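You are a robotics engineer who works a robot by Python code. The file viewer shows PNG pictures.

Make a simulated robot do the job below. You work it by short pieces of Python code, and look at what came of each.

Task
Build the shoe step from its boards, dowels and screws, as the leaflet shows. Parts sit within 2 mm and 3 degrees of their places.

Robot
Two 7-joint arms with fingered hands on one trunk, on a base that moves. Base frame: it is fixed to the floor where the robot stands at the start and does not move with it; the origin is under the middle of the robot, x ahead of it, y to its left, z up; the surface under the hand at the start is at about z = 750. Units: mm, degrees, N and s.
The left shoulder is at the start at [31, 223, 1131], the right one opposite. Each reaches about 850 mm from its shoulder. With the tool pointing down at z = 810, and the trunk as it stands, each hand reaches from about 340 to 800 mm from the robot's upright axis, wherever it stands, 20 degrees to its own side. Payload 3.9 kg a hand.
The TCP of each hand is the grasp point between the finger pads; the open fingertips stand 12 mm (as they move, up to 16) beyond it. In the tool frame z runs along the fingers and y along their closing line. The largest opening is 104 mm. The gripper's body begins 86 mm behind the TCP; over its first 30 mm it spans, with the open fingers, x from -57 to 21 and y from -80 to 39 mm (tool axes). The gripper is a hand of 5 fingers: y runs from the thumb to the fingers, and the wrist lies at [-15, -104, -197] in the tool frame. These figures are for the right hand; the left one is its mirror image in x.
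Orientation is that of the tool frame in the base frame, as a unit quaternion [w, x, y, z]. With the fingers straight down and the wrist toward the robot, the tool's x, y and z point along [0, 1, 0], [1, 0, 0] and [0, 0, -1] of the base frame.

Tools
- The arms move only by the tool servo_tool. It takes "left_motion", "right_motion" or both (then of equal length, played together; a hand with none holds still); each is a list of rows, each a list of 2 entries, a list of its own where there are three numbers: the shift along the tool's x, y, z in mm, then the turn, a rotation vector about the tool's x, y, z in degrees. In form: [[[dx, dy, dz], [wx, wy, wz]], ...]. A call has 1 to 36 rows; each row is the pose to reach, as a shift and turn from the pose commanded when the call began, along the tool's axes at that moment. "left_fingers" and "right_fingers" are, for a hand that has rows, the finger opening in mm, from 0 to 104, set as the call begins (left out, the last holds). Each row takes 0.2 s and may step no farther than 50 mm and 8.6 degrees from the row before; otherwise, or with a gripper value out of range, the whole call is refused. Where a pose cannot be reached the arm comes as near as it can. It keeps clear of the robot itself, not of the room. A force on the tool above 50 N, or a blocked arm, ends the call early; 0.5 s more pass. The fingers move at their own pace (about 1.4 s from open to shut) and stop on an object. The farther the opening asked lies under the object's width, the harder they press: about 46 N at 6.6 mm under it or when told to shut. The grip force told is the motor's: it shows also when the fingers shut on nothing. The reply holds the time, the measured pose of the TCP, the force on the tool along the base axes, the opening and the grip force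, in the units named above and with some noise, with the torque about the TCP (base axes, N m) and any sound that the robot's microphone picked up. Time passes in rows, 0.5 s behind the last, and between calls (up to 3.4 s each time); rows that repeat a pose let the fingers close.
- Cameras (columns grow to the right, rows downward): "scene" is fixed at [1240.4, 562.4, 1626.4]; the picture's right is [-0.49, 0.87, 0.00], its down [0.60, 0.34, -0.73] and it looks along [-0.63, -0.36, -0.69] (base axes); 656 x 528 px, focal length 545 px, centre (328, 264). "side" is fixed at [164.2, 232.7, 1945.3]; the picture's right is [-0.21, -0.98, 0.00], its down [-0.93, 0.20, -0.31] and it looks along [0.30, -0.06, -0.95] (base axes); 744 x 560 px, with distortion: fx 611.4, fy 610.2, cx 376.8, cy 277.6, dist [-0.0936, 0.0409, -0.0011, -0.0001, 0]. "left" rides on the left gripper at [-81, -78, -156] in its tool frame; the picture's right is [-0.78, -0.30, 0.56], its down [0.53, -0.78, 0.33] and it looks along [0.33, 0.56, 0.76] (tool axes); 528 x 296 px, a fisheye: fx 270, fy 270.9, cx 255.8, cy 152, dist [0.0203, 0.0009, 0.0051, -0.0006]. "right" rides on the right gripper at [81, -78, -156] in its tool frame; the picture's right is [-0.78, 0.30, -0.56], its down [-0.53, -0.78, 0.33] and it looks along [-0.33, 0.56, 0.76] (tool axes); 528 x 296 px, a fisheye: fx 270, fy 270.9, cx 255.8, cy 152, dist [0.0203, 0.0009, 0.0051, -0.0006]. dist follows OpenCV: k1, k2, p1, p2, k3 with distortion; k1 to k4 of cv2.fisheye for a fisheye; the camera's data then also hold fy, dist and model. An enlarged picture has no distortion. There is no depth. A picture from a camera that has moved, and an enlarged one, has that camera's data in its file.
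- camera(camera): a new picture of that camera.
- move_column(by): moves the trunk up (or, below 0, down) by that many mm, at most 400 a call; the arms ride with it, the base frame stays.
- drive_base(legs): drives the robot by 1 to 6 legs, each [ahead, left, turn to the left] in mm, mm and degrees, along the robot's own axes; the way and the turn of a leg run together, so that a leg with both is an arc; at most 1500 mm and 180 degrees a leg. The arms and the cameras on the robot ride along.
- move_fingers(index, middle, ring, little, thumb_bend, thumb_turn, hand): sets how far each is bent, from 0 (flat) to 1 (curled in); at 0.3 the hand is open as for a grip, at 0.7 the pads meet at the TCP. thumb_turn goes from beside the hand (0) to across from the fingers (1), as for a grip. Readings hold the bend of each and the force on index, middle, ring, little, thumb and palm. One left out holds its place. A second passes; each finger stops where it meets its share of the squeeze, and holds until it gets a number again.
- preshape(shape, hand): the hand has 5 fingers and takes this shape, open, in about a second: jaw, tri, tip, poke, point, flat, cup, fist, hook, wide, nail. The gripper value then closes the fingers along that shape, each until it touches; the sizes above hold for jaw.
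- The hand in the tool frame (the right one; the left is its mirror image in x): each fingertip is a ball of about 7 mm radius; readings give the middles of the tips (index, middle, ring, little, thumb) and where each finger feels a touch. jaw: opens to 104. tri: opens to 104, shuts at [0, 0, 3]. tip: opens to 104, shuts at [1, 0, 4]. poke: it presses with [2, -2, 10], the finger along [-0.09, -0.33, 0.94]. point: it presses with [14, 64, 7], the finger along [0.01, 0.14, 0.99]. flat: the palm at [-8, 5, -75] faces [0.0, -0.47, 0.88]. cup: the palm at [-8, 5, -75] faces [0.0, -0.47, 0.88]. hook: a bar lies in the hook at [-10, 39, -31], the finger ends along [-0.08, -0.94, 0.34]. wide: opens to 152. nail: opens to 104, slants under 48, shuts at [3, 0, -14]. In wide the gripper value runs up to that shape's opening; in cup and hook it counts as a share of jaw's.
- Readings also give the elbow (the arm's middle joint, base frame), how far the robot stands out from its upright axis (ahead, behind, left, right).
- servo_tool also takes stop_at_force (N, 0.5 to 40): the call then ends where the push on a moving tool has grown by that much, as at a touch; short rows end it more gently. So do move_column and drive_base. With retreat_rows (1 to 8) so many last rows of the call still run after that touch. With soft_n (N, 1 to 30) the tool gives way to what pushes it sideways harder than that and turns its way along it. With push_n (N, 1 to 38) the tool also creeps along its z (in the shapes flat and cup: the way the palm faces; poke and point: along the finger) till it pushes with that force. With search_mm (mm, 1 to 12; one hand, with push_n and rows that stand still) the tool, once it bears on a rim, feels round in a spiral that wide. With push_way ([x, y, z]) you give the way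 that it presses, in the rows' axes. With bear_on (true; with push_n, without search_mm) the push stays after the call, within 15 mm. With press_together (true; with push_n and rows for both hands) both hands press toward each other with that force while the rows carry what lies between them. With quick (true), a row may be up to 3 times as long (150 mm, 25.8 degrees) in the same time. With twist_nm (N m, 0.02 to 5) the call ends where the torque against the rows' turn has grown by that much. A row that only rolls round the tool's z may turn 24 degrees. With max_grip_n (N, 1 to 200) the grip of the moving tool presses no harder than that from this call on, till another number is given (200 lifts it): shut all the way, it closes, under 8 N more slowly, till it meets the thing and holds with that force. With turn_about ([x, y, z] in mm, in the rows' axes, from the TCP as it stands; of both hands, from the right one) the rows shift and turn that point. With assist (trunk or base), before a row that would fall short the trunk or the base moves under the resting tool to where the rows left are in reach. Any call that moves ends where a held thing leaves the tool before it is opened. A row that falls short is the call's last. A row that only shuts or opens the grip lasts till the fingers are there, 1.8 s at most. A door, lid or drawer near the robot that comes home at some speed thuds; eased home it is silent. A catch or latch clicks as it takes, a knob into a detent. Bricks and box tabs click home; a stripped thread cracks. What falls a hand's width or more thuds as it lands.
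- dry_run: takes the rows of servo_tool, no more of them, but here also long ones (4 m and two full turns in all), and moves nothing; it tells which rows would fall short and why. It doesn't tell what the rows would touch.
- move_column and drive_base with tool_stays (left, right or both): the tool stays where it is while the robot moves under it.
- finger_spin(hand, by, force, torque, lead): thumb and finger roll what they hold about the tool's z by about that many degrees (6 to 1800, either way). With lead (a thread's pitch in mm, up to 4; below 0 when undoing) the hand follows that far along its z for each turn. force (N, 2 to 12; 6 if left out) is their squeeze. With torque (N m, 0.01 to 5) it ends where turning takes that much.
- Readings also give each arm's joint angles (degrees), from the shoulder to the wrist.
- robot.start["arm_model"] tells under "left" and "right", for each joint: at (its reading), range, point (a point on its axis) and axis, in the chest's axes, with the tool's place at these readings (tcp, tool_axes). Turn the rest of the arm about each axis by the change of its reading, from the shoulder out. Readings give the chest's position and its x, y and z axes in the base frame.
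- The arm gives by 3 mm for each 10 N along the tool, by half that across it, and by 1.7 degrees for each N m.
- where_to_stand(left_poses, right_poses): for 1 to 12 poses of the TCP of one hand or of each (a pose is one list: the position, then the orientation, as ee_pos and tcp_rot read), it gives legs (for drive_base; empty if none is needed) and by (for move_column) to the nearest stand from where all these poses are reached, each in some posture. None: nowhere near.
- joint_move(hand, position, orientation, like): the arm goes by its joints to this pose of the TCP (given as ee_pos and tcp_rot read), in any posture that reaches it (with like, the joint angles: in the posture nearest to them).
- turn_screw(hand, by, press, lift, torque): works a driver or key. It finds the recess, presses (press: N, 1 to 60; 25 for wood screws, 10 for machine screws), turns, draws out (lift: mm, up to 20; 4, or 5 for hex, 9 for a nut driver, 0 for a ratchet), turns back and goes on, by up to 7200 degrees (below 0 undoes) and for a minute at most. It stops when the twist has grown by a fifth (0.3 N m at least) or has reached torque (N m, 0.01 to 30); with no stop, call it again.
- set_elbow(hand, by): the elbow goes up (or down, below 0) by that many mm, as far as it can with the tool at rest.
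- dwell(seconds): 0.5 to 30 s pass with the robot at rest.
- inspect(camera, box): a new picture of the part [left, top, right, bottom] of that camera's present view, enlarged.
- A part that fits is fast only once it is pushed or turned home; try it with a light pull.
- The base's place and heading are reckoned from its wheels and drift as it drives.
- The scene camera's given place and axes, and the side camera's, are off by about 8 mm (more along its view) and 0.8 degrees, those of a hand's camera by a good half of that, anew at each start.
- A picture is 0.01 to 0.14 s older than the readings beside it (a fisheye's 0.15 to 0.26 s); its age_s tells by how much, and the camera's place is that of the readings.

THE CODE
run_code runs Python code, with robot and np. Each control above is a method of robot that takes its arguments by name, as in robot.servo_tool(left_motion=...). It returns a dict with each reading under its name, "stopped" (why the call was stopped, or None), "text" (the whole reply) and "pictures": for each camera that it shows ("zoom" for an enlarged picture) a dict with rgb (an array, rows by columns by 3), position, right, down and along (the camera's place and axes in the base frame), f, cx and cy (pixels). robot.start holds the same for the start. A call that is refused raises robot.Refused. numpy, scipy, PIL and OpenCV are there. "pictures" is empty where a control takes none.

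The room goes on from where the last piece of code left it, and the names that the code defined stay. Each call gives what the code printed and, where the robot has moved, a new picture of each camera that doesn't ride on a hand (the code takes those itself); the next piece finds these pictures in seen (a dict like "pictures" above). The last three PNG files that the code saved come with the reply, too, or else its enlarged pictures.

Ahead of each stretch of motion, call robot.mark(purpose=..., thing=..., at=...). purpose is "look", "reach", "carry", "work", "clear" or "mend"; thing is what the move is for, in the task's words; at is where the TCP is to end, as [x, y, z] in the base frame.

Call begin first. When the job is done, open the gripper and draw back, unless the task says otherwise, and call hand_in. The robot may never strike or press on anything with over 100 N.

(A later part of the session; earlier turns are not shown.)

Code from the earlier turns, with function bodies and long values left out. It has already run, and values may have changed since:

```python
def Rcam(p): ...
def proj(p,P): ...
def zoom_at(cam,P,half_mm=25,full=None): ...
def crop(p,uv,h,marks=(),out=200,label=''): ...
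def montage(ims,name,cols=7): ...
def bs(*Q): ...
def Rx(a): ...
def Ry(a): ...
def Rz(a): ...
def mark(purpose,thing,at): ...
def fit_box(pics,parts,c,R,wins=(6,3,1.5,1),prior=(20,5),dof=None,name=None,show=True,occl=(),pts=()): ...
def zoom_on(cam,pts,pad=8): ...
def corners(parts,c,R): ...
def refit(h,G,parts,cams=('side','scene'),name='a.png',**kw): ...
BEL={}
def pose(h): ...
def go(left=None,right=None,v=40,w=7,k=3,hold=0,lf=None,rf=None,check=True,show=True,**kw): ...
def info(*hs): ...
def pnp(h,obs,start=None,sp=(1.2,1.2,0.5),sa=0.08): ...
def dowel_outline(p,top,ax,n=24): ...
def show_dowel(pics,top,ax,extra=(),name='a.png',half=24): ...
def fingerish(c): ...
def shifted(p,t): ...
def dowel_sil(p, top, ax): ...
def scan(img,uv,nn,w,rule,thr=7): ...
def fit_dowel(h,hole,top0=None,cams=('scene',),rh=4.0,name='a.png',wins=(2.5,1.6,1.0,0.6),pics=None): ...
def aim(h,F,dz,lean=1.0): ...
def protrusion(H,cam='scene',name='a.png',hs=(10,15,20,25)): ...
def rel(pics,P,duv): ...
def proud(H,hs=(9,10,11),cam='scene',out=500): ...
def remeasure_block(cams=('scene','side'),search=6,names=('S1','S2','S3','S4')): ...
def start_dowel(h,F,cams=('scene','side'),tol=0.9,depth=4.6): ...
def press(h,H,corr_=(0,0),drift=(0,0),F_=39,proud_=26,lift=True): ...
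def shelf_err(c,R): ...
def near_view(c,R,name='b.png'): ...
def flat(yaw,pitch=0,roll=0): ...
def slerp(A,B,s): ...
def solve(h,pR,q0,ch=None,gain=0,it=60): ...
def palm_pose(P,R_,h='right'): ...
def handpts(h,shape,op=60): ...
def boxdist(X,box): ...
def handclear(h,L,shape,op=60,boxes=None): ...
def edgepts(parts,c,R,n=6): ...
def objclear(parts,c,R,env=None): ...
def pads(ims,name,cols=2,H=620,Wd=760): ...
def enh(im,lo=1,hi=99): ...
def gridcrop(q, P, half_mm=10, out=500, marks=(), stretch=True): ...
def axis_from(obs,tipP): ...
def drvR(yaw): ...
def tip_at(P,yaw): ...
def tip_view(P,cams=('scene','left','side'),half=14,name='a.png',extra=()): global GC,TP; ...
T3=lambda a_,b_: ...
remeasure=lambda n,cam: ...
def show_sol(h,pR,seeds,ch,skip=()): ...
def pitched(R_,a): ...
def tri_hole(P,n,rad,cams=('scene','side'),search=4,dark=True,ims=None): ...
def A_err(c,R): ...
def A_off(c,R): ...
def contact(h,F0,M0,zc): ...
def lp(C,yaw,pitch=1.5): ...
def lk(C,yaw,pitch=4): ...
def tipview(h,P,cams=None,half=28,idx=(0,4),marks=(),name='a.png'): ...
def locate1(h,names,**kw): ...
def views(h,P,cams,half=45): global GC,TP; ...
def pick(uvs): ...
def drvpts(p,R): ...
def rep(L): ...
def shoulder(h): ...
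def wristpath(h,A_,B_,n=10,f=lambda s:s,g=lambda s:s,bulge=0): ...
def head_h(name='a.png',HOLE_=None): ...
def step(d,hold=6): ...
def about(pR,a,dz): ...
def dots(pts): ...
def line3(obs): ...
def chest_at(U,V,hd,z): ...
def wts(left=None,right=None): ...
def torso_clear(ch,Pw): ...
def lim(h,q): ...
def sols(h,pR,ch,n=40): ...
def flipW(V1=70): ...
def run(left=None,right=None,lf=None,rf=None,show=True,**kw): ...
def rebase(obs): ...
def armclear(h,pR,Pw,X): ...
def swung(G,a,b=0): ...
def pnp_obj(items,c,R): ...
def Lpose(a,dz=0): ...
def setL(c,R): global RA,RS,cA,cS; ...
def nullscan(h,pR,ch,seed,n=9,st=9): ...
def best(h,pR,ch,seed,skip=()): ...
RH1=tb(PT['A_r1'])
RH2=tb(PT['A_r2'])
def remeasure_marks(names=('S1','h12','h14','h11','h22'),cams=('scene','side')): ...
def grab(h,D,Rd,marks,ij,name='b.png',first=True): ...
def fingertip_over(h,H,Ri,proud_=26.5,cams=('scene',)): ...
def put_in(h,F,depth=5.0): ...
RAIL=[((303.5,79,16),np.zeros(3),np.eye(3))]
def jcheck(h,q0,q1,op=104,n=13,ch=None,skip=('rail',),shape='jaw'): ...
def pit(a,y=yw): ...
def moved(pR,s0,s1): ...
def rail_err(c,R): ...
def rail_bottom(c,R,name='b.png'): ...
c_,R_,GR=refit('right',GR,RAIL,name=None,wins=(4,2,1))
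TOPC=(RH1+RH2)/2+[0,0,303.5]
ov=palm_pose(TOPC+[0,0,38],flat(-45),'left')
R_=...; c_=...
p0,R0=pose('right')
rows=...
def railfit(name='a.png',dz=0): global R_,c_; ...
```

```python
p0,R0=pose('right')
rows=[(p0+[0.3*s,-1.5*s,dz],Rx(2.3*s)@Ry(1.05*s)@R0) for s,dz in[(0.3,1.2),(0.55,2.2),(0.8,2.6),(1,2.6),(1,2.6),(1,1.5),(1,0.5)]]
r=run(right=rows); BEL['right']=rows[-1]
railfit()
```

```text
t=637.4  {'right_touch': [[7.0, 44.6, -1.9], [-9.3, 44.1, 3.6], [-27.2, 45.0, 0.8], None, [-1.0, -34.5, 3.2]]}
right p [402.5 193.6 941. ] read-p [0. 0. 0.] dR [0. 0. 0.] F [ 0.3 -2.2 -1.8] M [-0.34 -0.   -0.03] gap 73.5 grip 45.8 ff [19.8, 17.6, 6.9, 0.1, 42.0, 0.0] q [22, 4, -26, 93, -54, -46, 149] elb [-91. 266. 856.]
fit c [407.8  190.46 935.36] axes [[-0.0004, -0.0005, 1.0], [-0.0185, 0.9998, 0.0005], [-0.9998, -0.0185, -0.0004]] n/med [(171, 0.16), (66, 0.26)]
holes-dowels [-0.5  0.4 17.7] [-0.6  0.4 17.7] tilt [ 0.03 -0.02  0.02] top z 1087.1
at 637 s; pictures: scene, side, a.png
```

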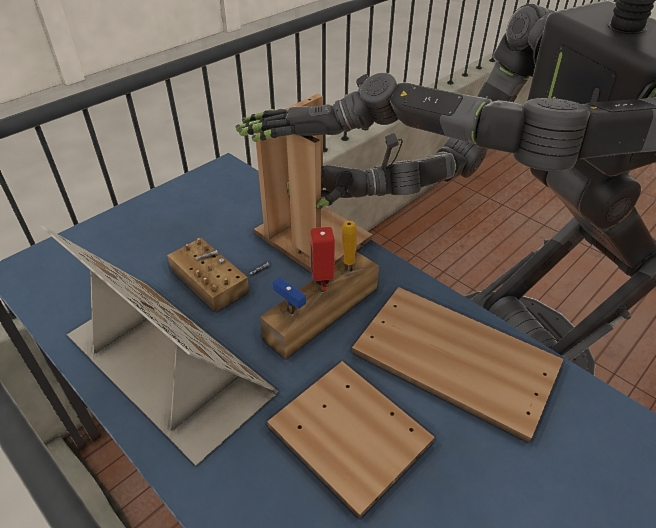

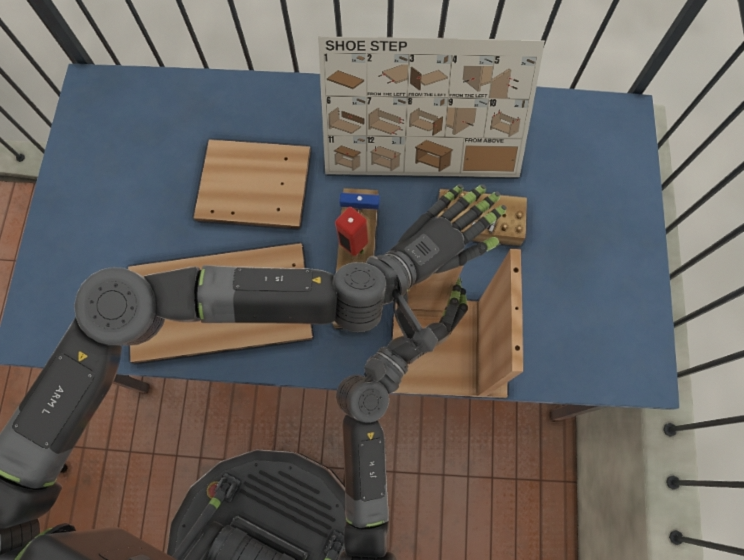

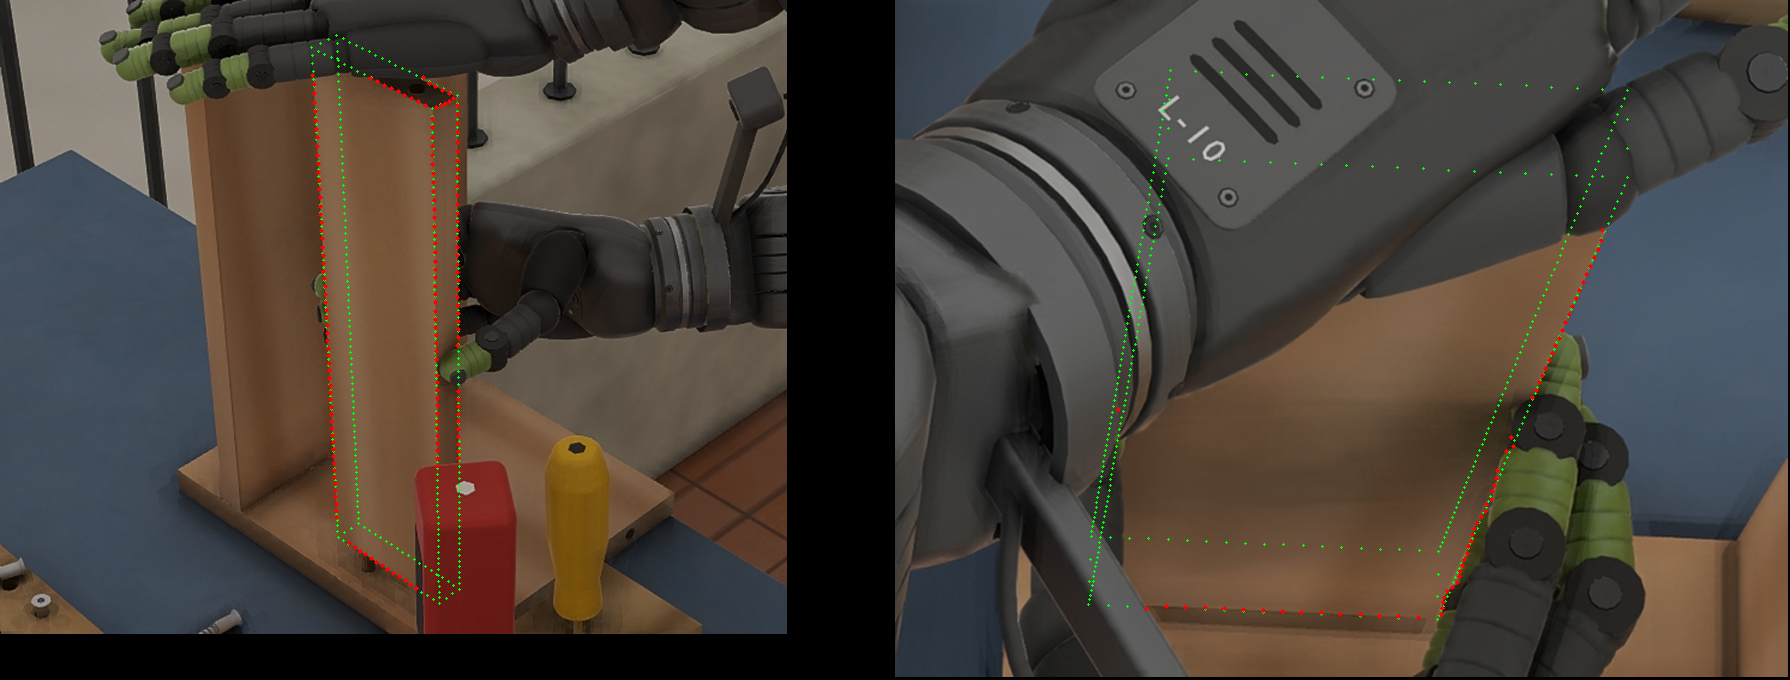

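```python
p0,R0=pose('right')
mark('work','rail',p0-[0,0,17])
rows=[(p0+[0,0,-dz],Rx(-1.4*s)@Ry(-0.3*s)@R0) for s,dz in[(0,3),(0.1,6),(0.4,9),(0.7,12),(1,15),(1,17),(1,17)]]
r=run(right=rows); BEL['right']=rows[-1]
railfit(dz=-4)
```

```text
t=639.2  {'right_touch': [[9.1, 45.5, -2.5], [-9.4, 43.8, 4.2], [-26.7, 43.7, 1.9], None, [3.8, -34.4, 2.7]]}
right p [403.2 194.  932. ] read-p [0. 0. 0.] dR [0. 0. 0.] F [ 0.7 -4.6 14.8] M [-0.59  0.01 -0.06] gap 72.5 grip 45.5 ff [20.4, 17.8, 6.2, 0.0, 40.4, 0.0] q [22, 4, -28, 91, -60, -45, 154] elb [-94. 266. 860.]
fit c [407.94 189.63 931.54] axes [[-0.0035, 0.0051, 1.0], [-0.0156, 0.9999, -0.0051], [-0.9999, -0.0156, -0.0034]] n/med [(174, 0.18), (65, 0.24)]
holes-dowels [ 0.  -1.3 14. ] [ 0.1 -1.3 13.8] tilt [-0.29 -0.2  -0.15] top z 1083.3
at 639 s; pictures: scene, side, a.png
```

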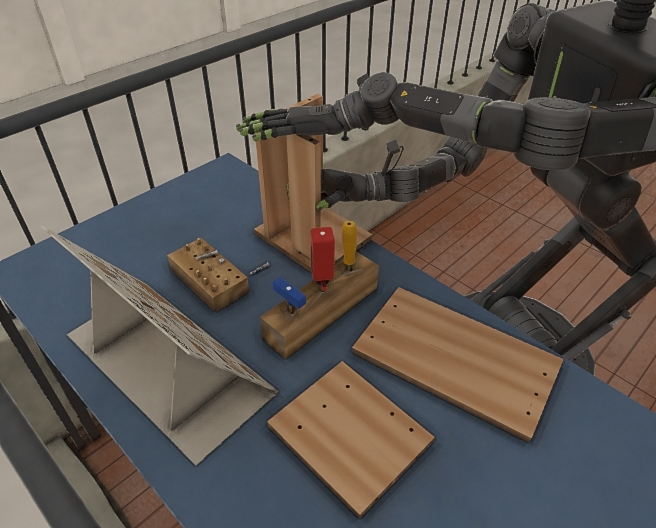

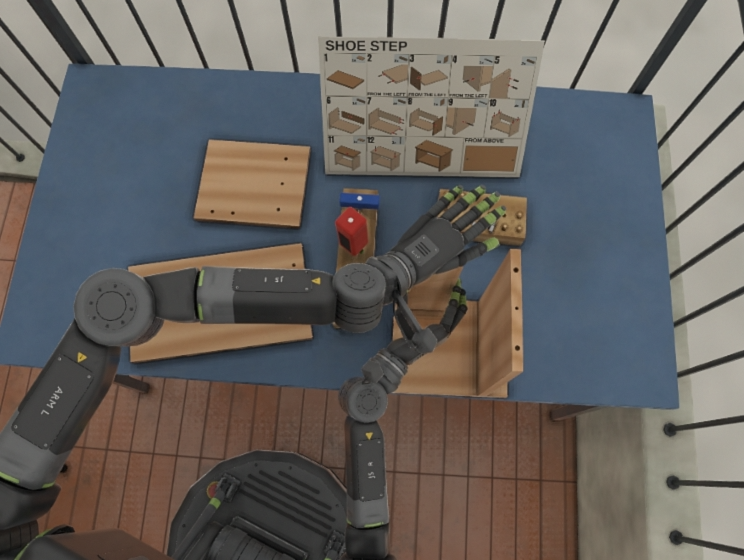

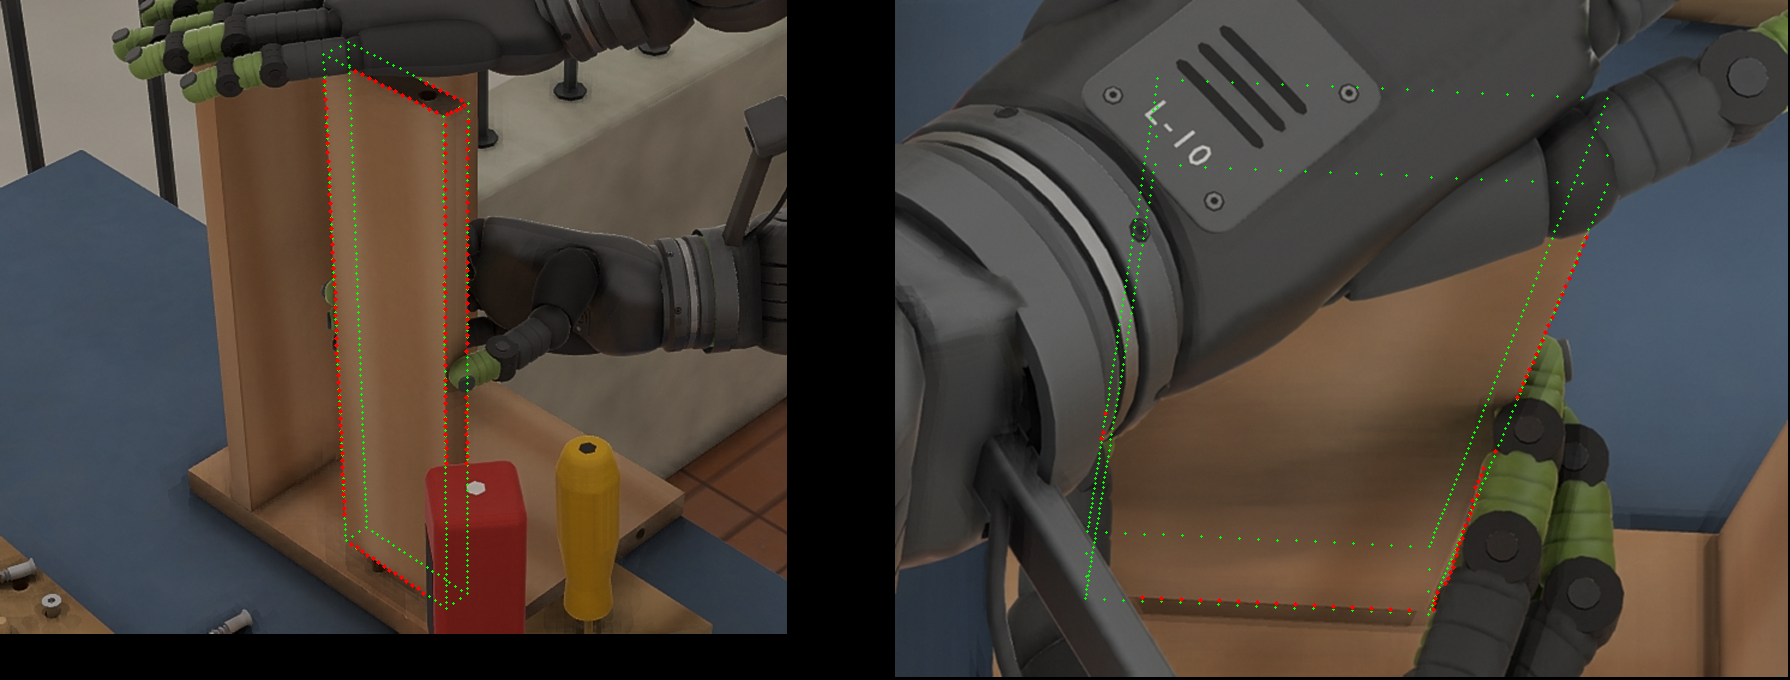

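```python
p0,R0=pose('right'); l0,L0=pose('left')
dl=[8,15,21,24,27,30,33,36,39,39]; dr=[0,0,0,0.3,1,2,3,4,5,5]
rl=[(l0+[-3*min(1,(i+1)/2),0,-d],L0) for i,d in enumerate(dl)]; rr=[(p0+[0,-1.2*min(1,(i+1)/3),-d],Rx(-1.3*min(1,(i+1)/3))@R0) for i,d in enumerate(dr)]
r=run(left=rl,right=rr)
if not r['stopped']: BEL['left'],BEL['right']=rl[-1],rr[-1]
railfit(dz=-4)
```

```text
t=641.6  {'right_touch': [[7.8, 44.3, -0.7], [-10.3, 45.4, 4.3], [-26.1, 44.5, 1.0], None, [3.0, -34.7, 2.9]]}
left p [ 424.4  160.5 1014.2] read-p [0. 0. 0.] dR [0. 0. 0.] F [ 0.8 -0.6 19. ] M [-0.08  0.44  0.01] gap 0.0 grip 0.0 ff [0.1, 0.0, 0.0, 0.0, 18.6, 0.0] q [96, 1, -100, 66, 35, -43, 75] elb [ 268.  600. 1175.]
right p [403.9 192.9 929.4] read-p [0. 0. 0.] dR [0. 0. 0.] F [ 1.7 -1.6 14.7] M [-0.13 -0.07  0.02] gap 67.5 grip 46.1 ff [18.8, 17.3, 7.4, 0.0, 41.6, 0.1] q [22, 4, -27, 90, -61, -44, 155] elb [-94. 268. 860.]
fit c [408.45 189.44 928.47] axes [[-0.004, -0.0008, 1.0], [-0.013, 0.9999, 0.0008], [-0.9999, -0.013, -0.004]] n/med [(142, 0.1), (58, 0.05)]
holes-dowels [ 0.6 -0.6 10.8] [ 0.8 -0.6 10.8] tilt [ 0.05 -0.23 -0.29] top z 1080.2
at 642 s; pictures: scene, side, a.png
```

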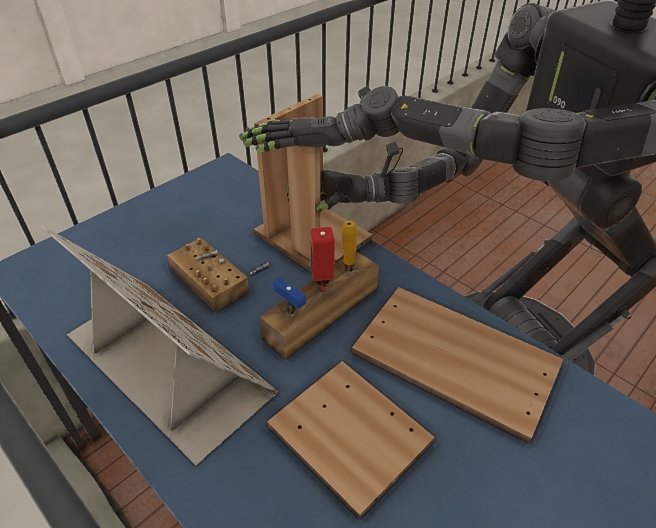

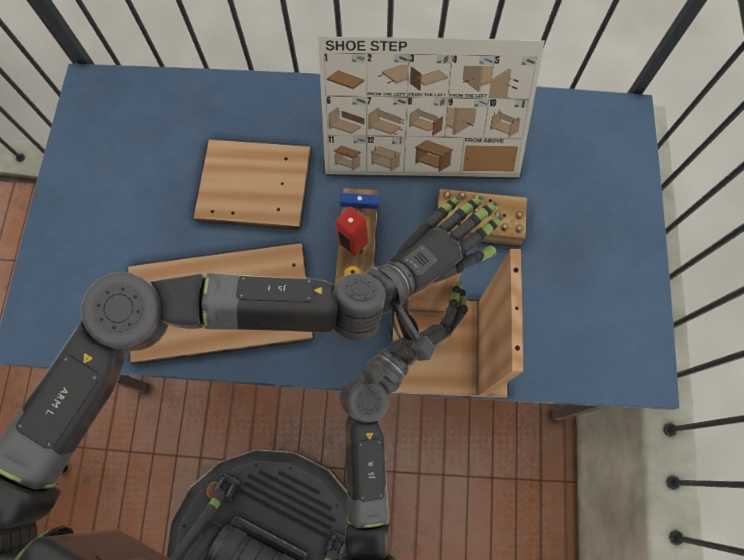

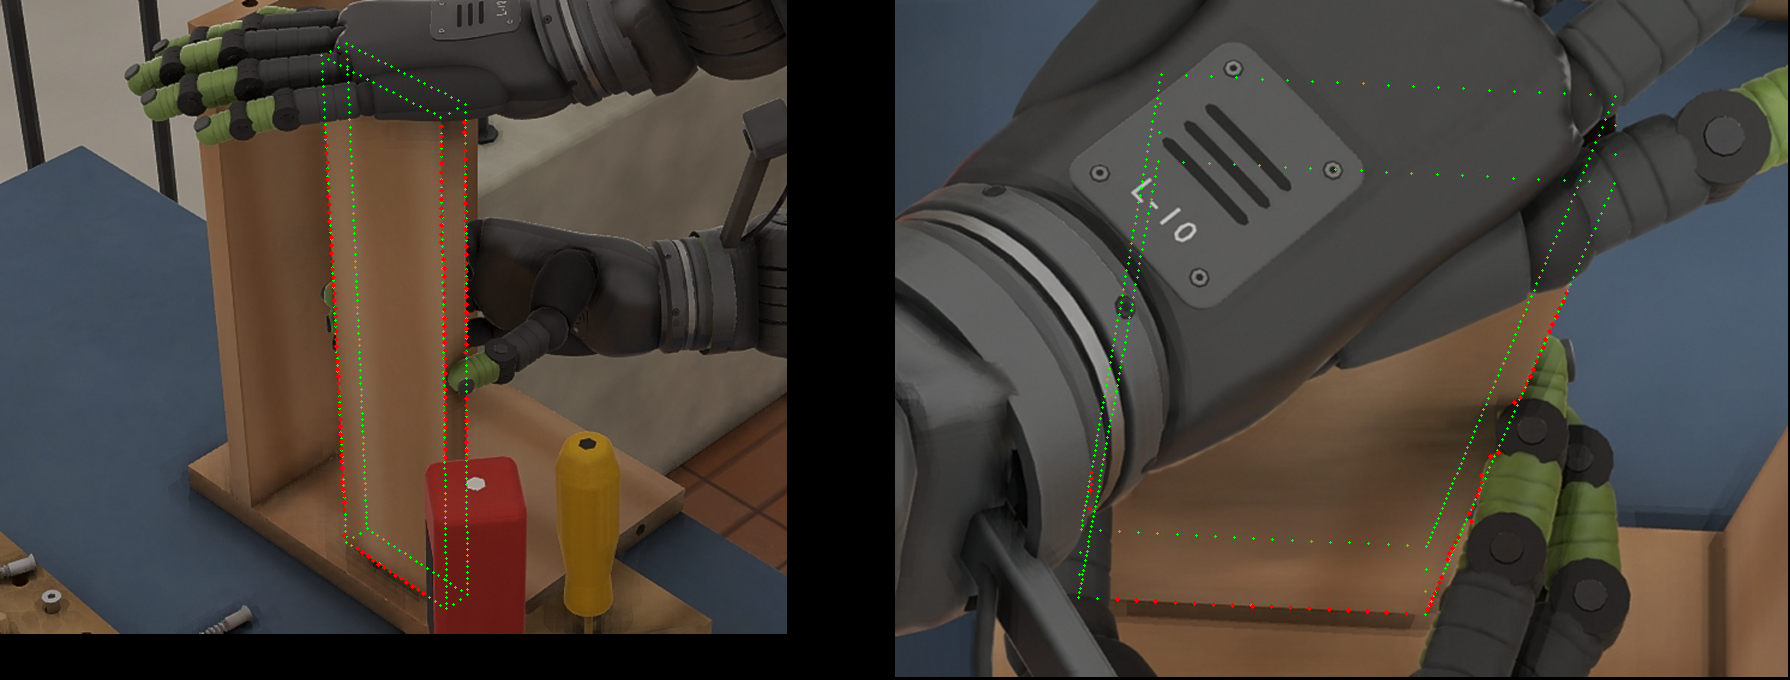

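```python
def push2(dl,dr,n=7,hold=2,lat=(0,0)):
    p0,R0=pose('right'); l0,L0=pose('left'); S_=list(np.linspace(0,1,n+1)[1:])+[1]*hold
    rl=[(l0+np.array([lat[0],lat[1],-dl])*s,L0) for s in S_]; rr=[(p0+np.array([lat[0]/2,lat[1]/2,-dr])*s,R0) for s in S_]
    r=run(left=rl,right=rr)
    if not r['stopped']: BEL['left'],BEL['right']=rl[-1],rr[-1]
    return r
push2(19,7.5)
railfit(dz=-4)
```

```text
t=643.8  {'left_mean force': [-1.02, 0.36, 32.39], 'right_mean force': [2.86, -4.29, 15.38], 'right_touch': [[8.3, 46.2, -0.8], [-8.6, 45.9, 4.1], [-26.4, 43.7, 0.5], None, [4.8, -34.9, 3.0]]}
left p [ 424.   163.8 1002.5] read-p [0. 0. 0.] dR [0. 0. 0.] F [-0.6  0.  31.9] M [ 1.32  0.35 -0.12] gap 0.0 grip 0.2 ff [0.7, 0.1, 0.1, 0.0, 5.8, 31.9] q [96, 0, -102, 65, 36, -42, 74] elb [ 267.  596. 1179.]
right p [402.5 194.6 923.7] read-p [0. 0. 0.] dR [0. 0. 0.] F [ 3.9 -2.9 15.5] M [-0.5  -0.03 -0.01] gap 73.6 grip 46.4 ff [23.5, 15.4, 5.6, 0.0, 41.7, 0.0] q [21, 4, -27, 89, -63, -43, 156] elb [-93. 265. 857.]
fit c [408.61 190.09 925.01] axes [[-0.0026, 0.0033, 1.0], [-0.02, 0.9998, -0.0033], [-0.9998, -0.02, -0.0026]] n/med [(139, 0.2), (51, 0.11)]
holes-dowels [ 0.6 -0.6  7.4] [ 0.6 -0.6  7.3] tilt [-0.19 -0.15  0.1 ] top z 1076.8
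at 644 s; pictures: scene, side, a.png
```

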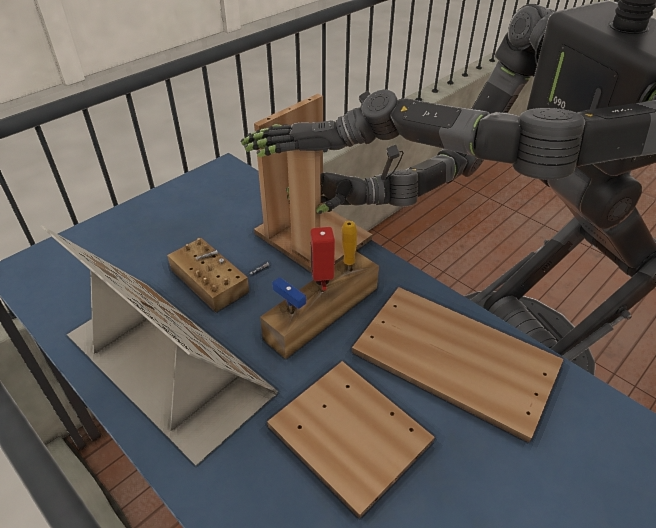

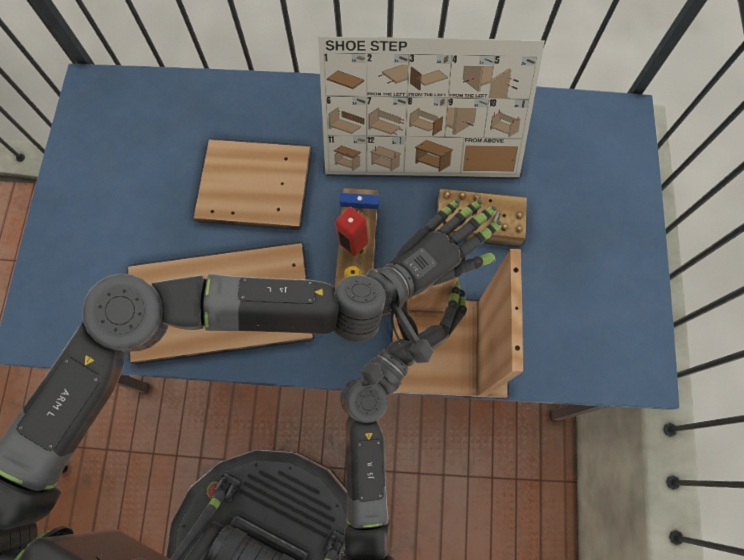

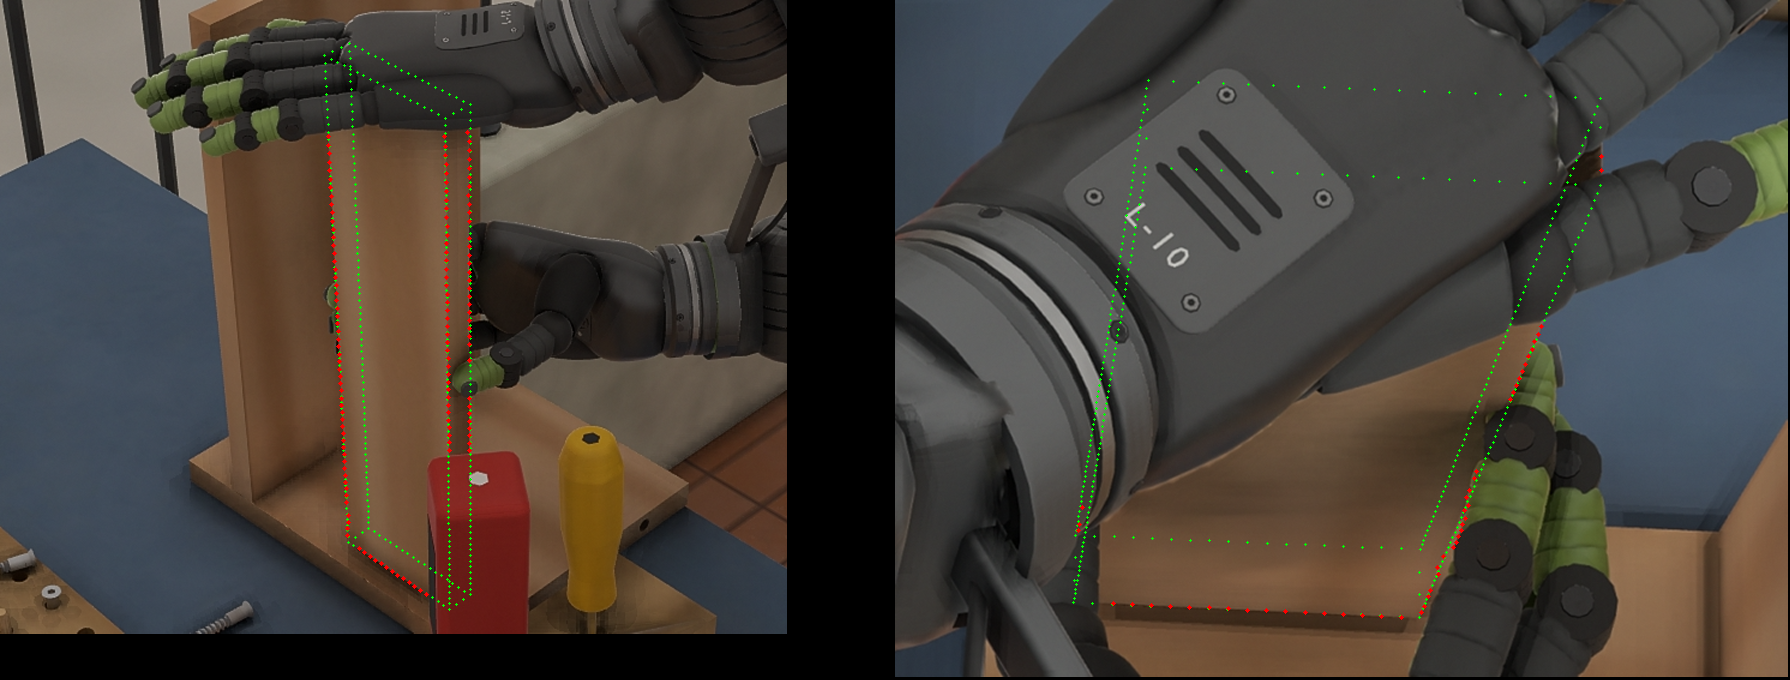

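```python
push2(11,8,n=6,lat=(0,-1.5))
railfit(dz=-3)
```

```text
t=645.9  {'left_mean force': [-0.72, 2.85, 45.14], 'right_mean force': [4.1, -6.52, 17.96], 'right_touch': [[9.3, 46.1, -1.4], [-8.7, 45.4, 4.8], [-25.4, 43.9, 0.7], None, [8.2, -34.3, 2.7]]}
left p [ 422.2  162.8 1000.3] read-p [0. 0. 0.] dR [0. 0. 0.] F [-1.7  2.5 45.3] M [ 1.52  0.48 -0.23] gap 0.0 grip 0.1 ff [1.1, 0.1, 0.0, 0.0, 6.8, 42.9] q [95, 0, -102, 64, 36, -42, 74] elb [ 265.  595. 1174.]
right p [402.5 193.9 916.4] read-p [0. 0. 0.] dR [0. 0. 0.] F [ 5.2 -5.1 18.4] M [-0.5 -0.   0. ] gap 73.7 grip 46.1 ff [24.4, 15.9, 5.6, 0.1, 41.0, 0.0] q [21, 4, -27, 87, -64, -42, 158] elb [-94. 264. 857.]
fit c [408.7  189.8  922.03] axes [[-0.0017, 0.0016, 1.0], [-0.0145, 0.9999, -0.0017], [-0.9999, -0.0145, -0.0017]] n/med [(141, 0.12), (52, 0.05)]
holes-dowels [ 0.5 -0.6  4.4] [ 0.6 -0.6  4.3] tilt [-0.09 -0.1  -0.21] top z 1073.8
at 646 s; pictures: scene, side, a.png
```

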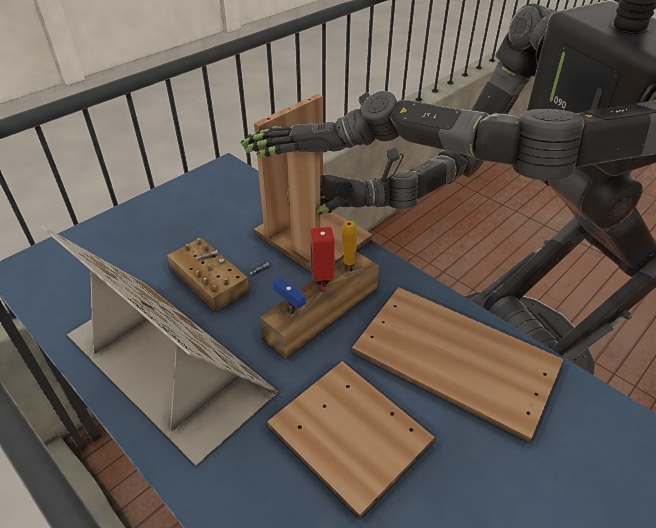

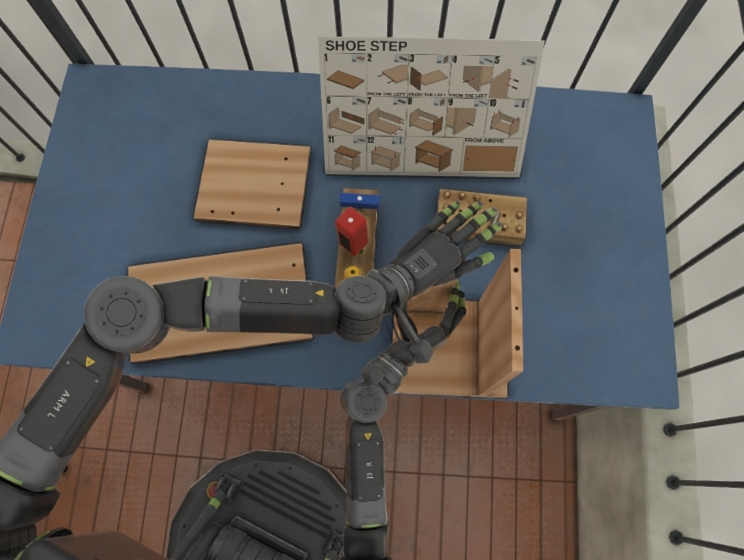

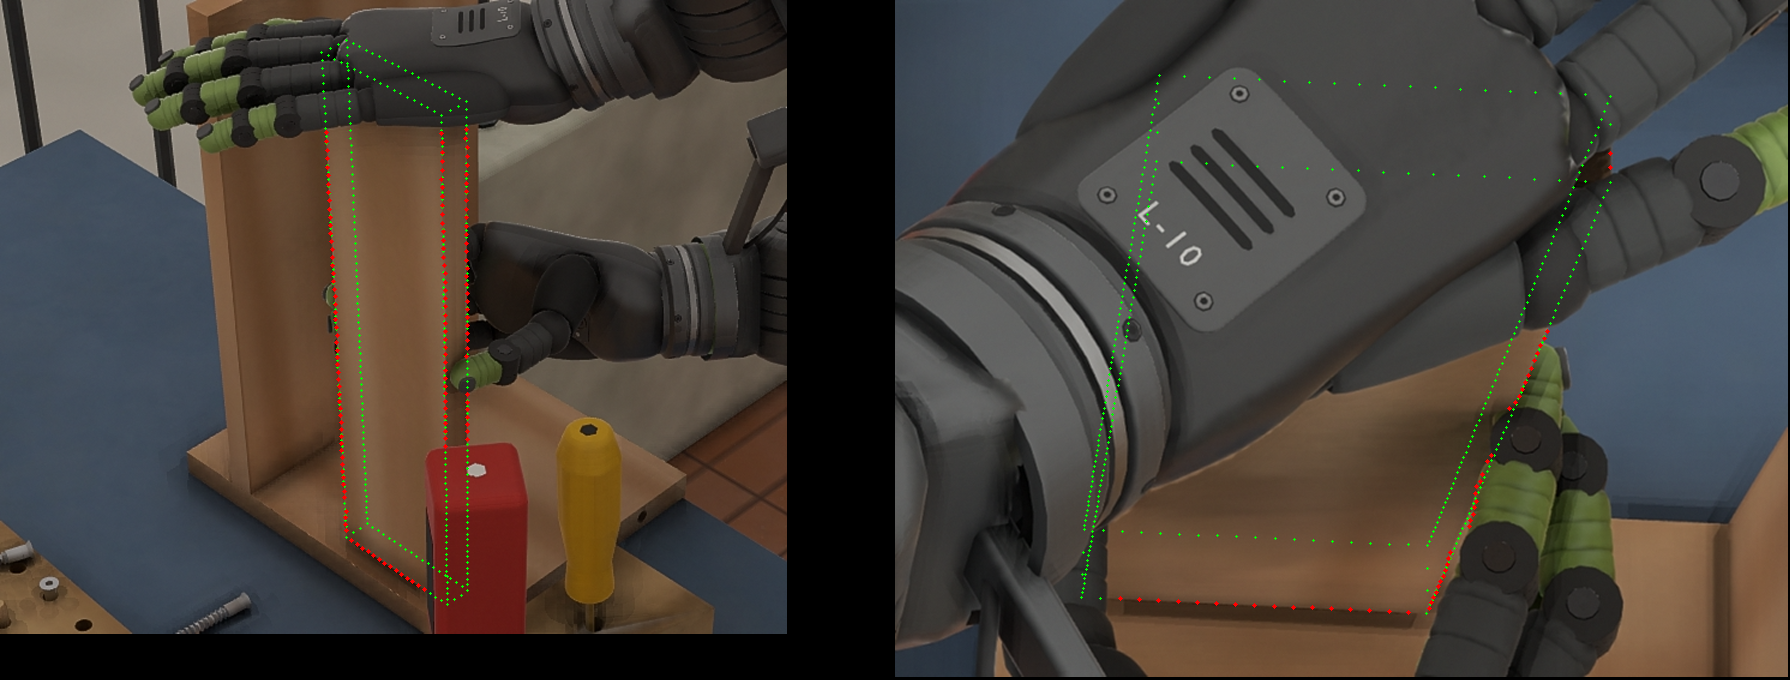

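```python
push2(0,0.5,n=3,hold=1,lat=(0,5))
railfit(name=None,dz=0)
push2(0.5,0.5,n=4,hold=1,lat=(0,-9))
railfit(dz=0)
```

```text
t=647.2  {'right_touch': [[9.4, 45.4, -1.6], [-9.5, 45.2, 3.6], [-26.7, 45.1, 0.3], None, [8.2, -34.8, 2.4]]}
left p [420.7 164.4 999.2] read-p [0. 0. 0.] dR [0. 0. 0.] F [-2.5 -2.3 43.6] M [ 1.6   0.46 -0.29] gap 0.0 grip 0.1 ff [1.6, 0.0, 0.1, 0.0, 11.9, 41.5] q [96, 1, -102, 66, 36, -42, 74] elb [ 263.  599. 1173.]
right p [403.9 194.5 916.6] read-p [0. 0. 0.] dR [0. 0. 0.] F [ 8.  -6.1 17.8] M [-0.6   0.02  0.02] gap 72.4 grip 46.1 ff [24.6, 16.2, 6.1, 0.0, 40.9, 0.0] q [21, 4, -27, 88, -65, -42, 158] elb [-92. 265. 857.]
fit c [408.41 190.69 921.89] axes [[-0.0032, 0.0072, 1.0], [-0.0202, 0.9998, -0.0073], [-0.9998, -0.0202, -0.0031]] n/med [(141, 0.18), (48, 0.1)]
holes-dowels [ 0.5 -0.6  4.4] [ 0.5 -0.6  4.1] tilt [-0.41 -0.18  0.12] top z 1073.6
t=648.7  {'right_touch': [[9.0, 45.9, -0.3], [-8.7, 44.4, 3.7], [-28.1, 44.2, 0.0], None, [8.5, -33.7, 3.3]]}
left p [423.1 160.7 998.3] read-p [0. 0. 0.] dR [0. 0. 0.] F [-3.2  6.8 45.6] M [ 1.46  0.36 -0.17] gap 0.0 grip 0.1 ff [0.2, 0.0, 0.1, 0.0, 4.7, 45.4] q [95, -1, -102, 64, 36, -42, 74] elb [ 261.  592. 1174.]
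right p [402.1 193.8 916.3] read-p [0. 0. 0.] dR [0. 0. 0.] F [ 9.4 -4.8 17.3] M [-0.49 -0.    0.05] gap 72.5 grip 45.9 ff [24.9, 15.9, 5.5, 0.0, 41.0, 0.0] q [21, 4, -27, 88, -64, -42, 158] elb [-95. 265. 856.]
fit c [408.62 189.05 921.79] axes [[-0.0021, -0.0037, 1.0], [-0.0167, 0.9999, 0.0036], [-0.9999, -0.0167, -0.0021]] n/med [(137, 0.16), (52, 0.08)]
holes-dowels [ 0.5 -0.6  4.1] [ 0.6 -0.5  4.2] tilt [ 0.21 -0.12 -0.09] top z 1073.5
at 649 s; pictures: scene, side, a.png
```

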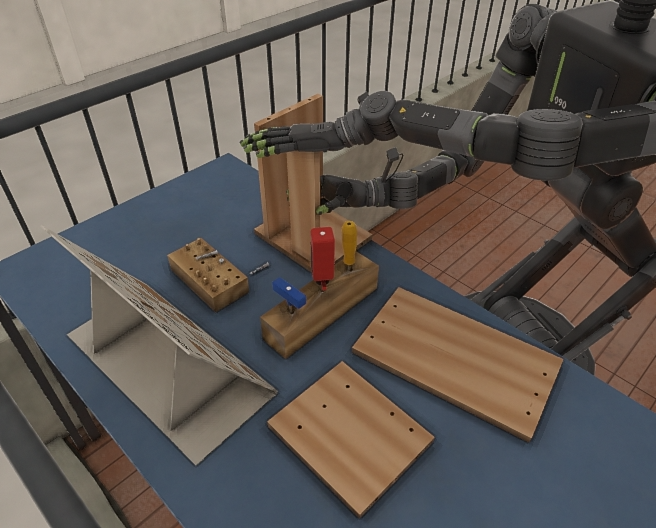

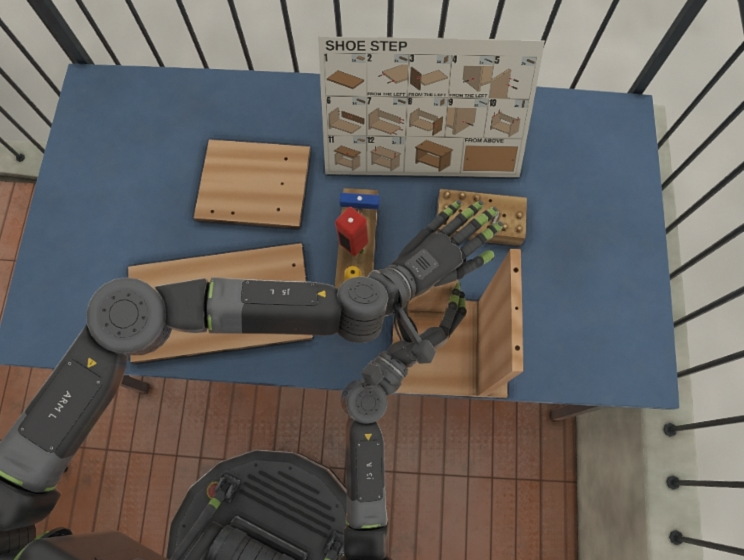

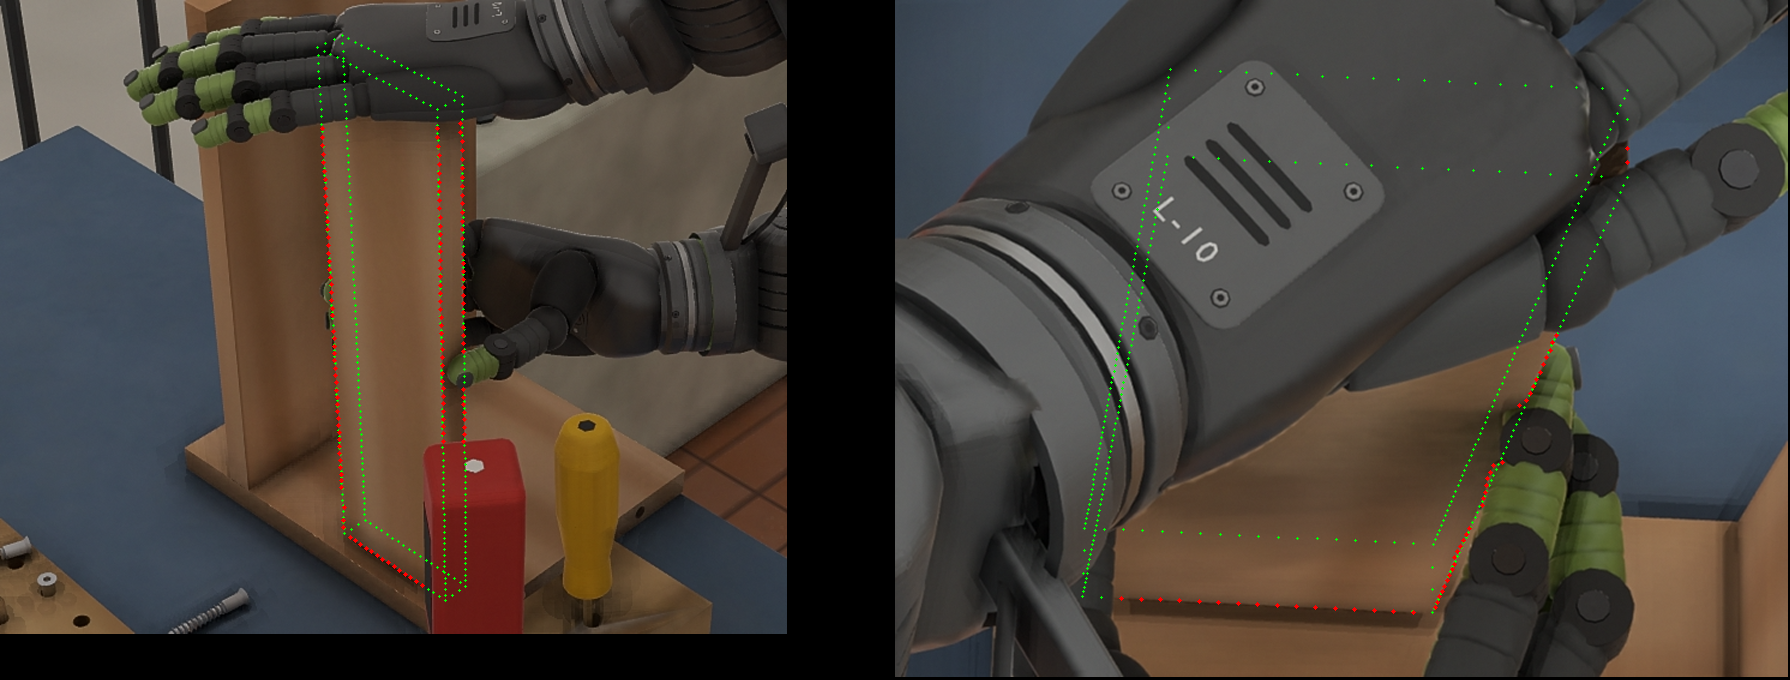

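```python
def rock(nh,amp,c0,gain,ease=0,per=3,du=0,dv=0,gr=None):
    p0,R0=pose('right'); l0,L0=pose('left'); ys=[];y=0; gr=gr or gain
    tg=[c0+amp*(1 if i%2==0 else -1) for i in range(nh)]+[c0]
    for j,t in enumerate(tg):
        n=per if j<nh else 2
        for i in range(n): ys.append(y+(t-y)*(1-np.cos(np.pi*(i+1)/n))/2)
        y=t
    N=len(ys); rl=[];rr=[]
    for i,y in enumerate(ys):
        s=min(1,(i+1)/2); rl.append((l0+[0,y,ease*s-gain*nh*(i+1)/N],L0)); rr.append((p0+[du*s,dv*s+y*0.3,-gr*nh*(i+1)/N],R0))
    r=run(left=rl,right=rr)
    if not r['stopped']: BEL['left'],BEL['right']=rl[-1],rr[-1]
    return r
rock(6,8,3,0.3,ease=1.2,du=2.5,dv=-1.5,gr=0.5)
railfit(dz=-1.5)
```

```text
t=653.1  {'right_touch': [[8.9, 46.7, -0.9], [-9.2, 45.0, 3.3], [-27.4, 44.1, 1.6], None, [8.4, -33.9, 2.2]]}
left p [422.2 160.3 996.5] read-p [0. 0. 0.] dR [0. 0. 0.] F [-1.3  1.9 42.4] M [ 1.57  0.54 -0.15] gap 0.0 grip 0.1 ff [0.5, 0.1, 0.0, 0.0, 4.3, 41.0] q [93, 0, -98, 64, 34, -43, 71] elb [ 266.  595. 1161.]
right p [403.  193.1 912.7] read-p [0. 0. 0.] dR [0. 0. 0.] F [ 0.9  0.5 16.5] M [-0.49 -0.04  0.1 ] gap 69.4 grip 46.5 ff [21.9, 14.6, 5.3, 0.0, 42.7, 0.0] q [21, 4, -28, 87, -65, -42, 160] elb [-93. 263. 860.]
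fit c [408.3  188.67 916.37] axes [[0.0145, 0.011, 0.9998], [-0.0173, 0.9998, -0.0107], [-0.9997, -0.0171, 0.0147]] n/med [(141, 0.21), (49, 0.18)]
holes-dowels [-2.3 -3.2 -1. ] [-2.3 -3.1 -1.5] tilt [-0.63  0.83 -0.06] top z 1068.1
at 653 s; pictures: scene, side, a.png
```

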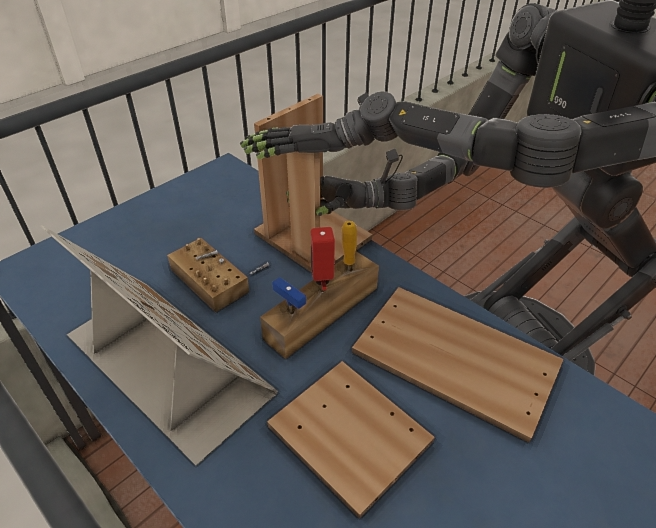

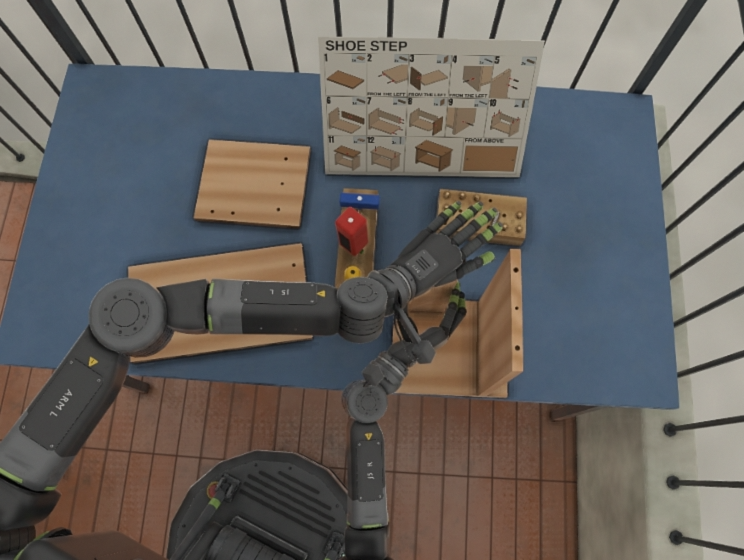

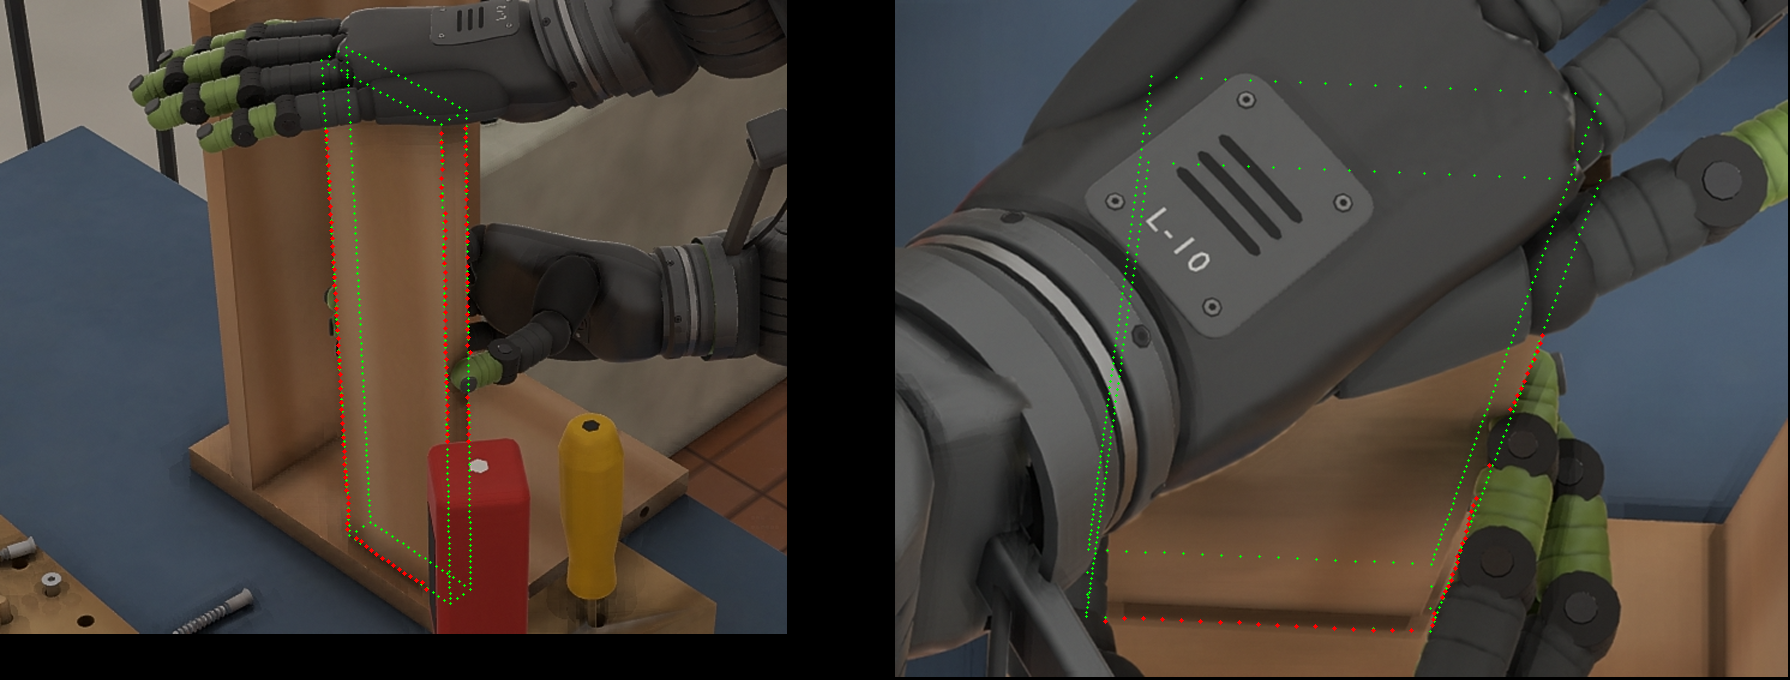

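```python
def railgap(g0,name='a.png'):
    c0=np.array([408.7,189.6,765.9+151.75+g0]); R0=Rz(0.95)@Ry(-90.1)
    pics=[zoom_at(k,bs((RH1+RH2)/2+[0,-15,10]),55) for k in('scene','side')]
    c,R=fit_box(pics[:1],RAIL,c0,R0,wins=(1.5,1,0.7),dof=[0,0,1,0,0,0],name=None,show=False); g=c[2]-151.75-765.9; print('gap %.2f'%g)
    ims=[]
    for q,zs in zip(pics,(8,-8)):
        P=RH1+[8,-8,2]; k=q['f']/((bs(P)-q['position'])@Rcam(q))[2]
        ims.append(crop(q,proj(q,bs(P))[0],30*k,[(proj(q,bs(c+R@[-151.75,y,-zs]))[0],(255,0,0)) for y in(-39.5,-30,-10)]+[(proj(q,bs(c+R@[-151.75-g,y,-zs]))[0],(0,255,0)) for y in(-39.5,-30,-10)],700))
    montage(ims,name,2); return g
railgap(2.4)
```

```text
gap 1.79
at 653 s; pictures: a.png
```

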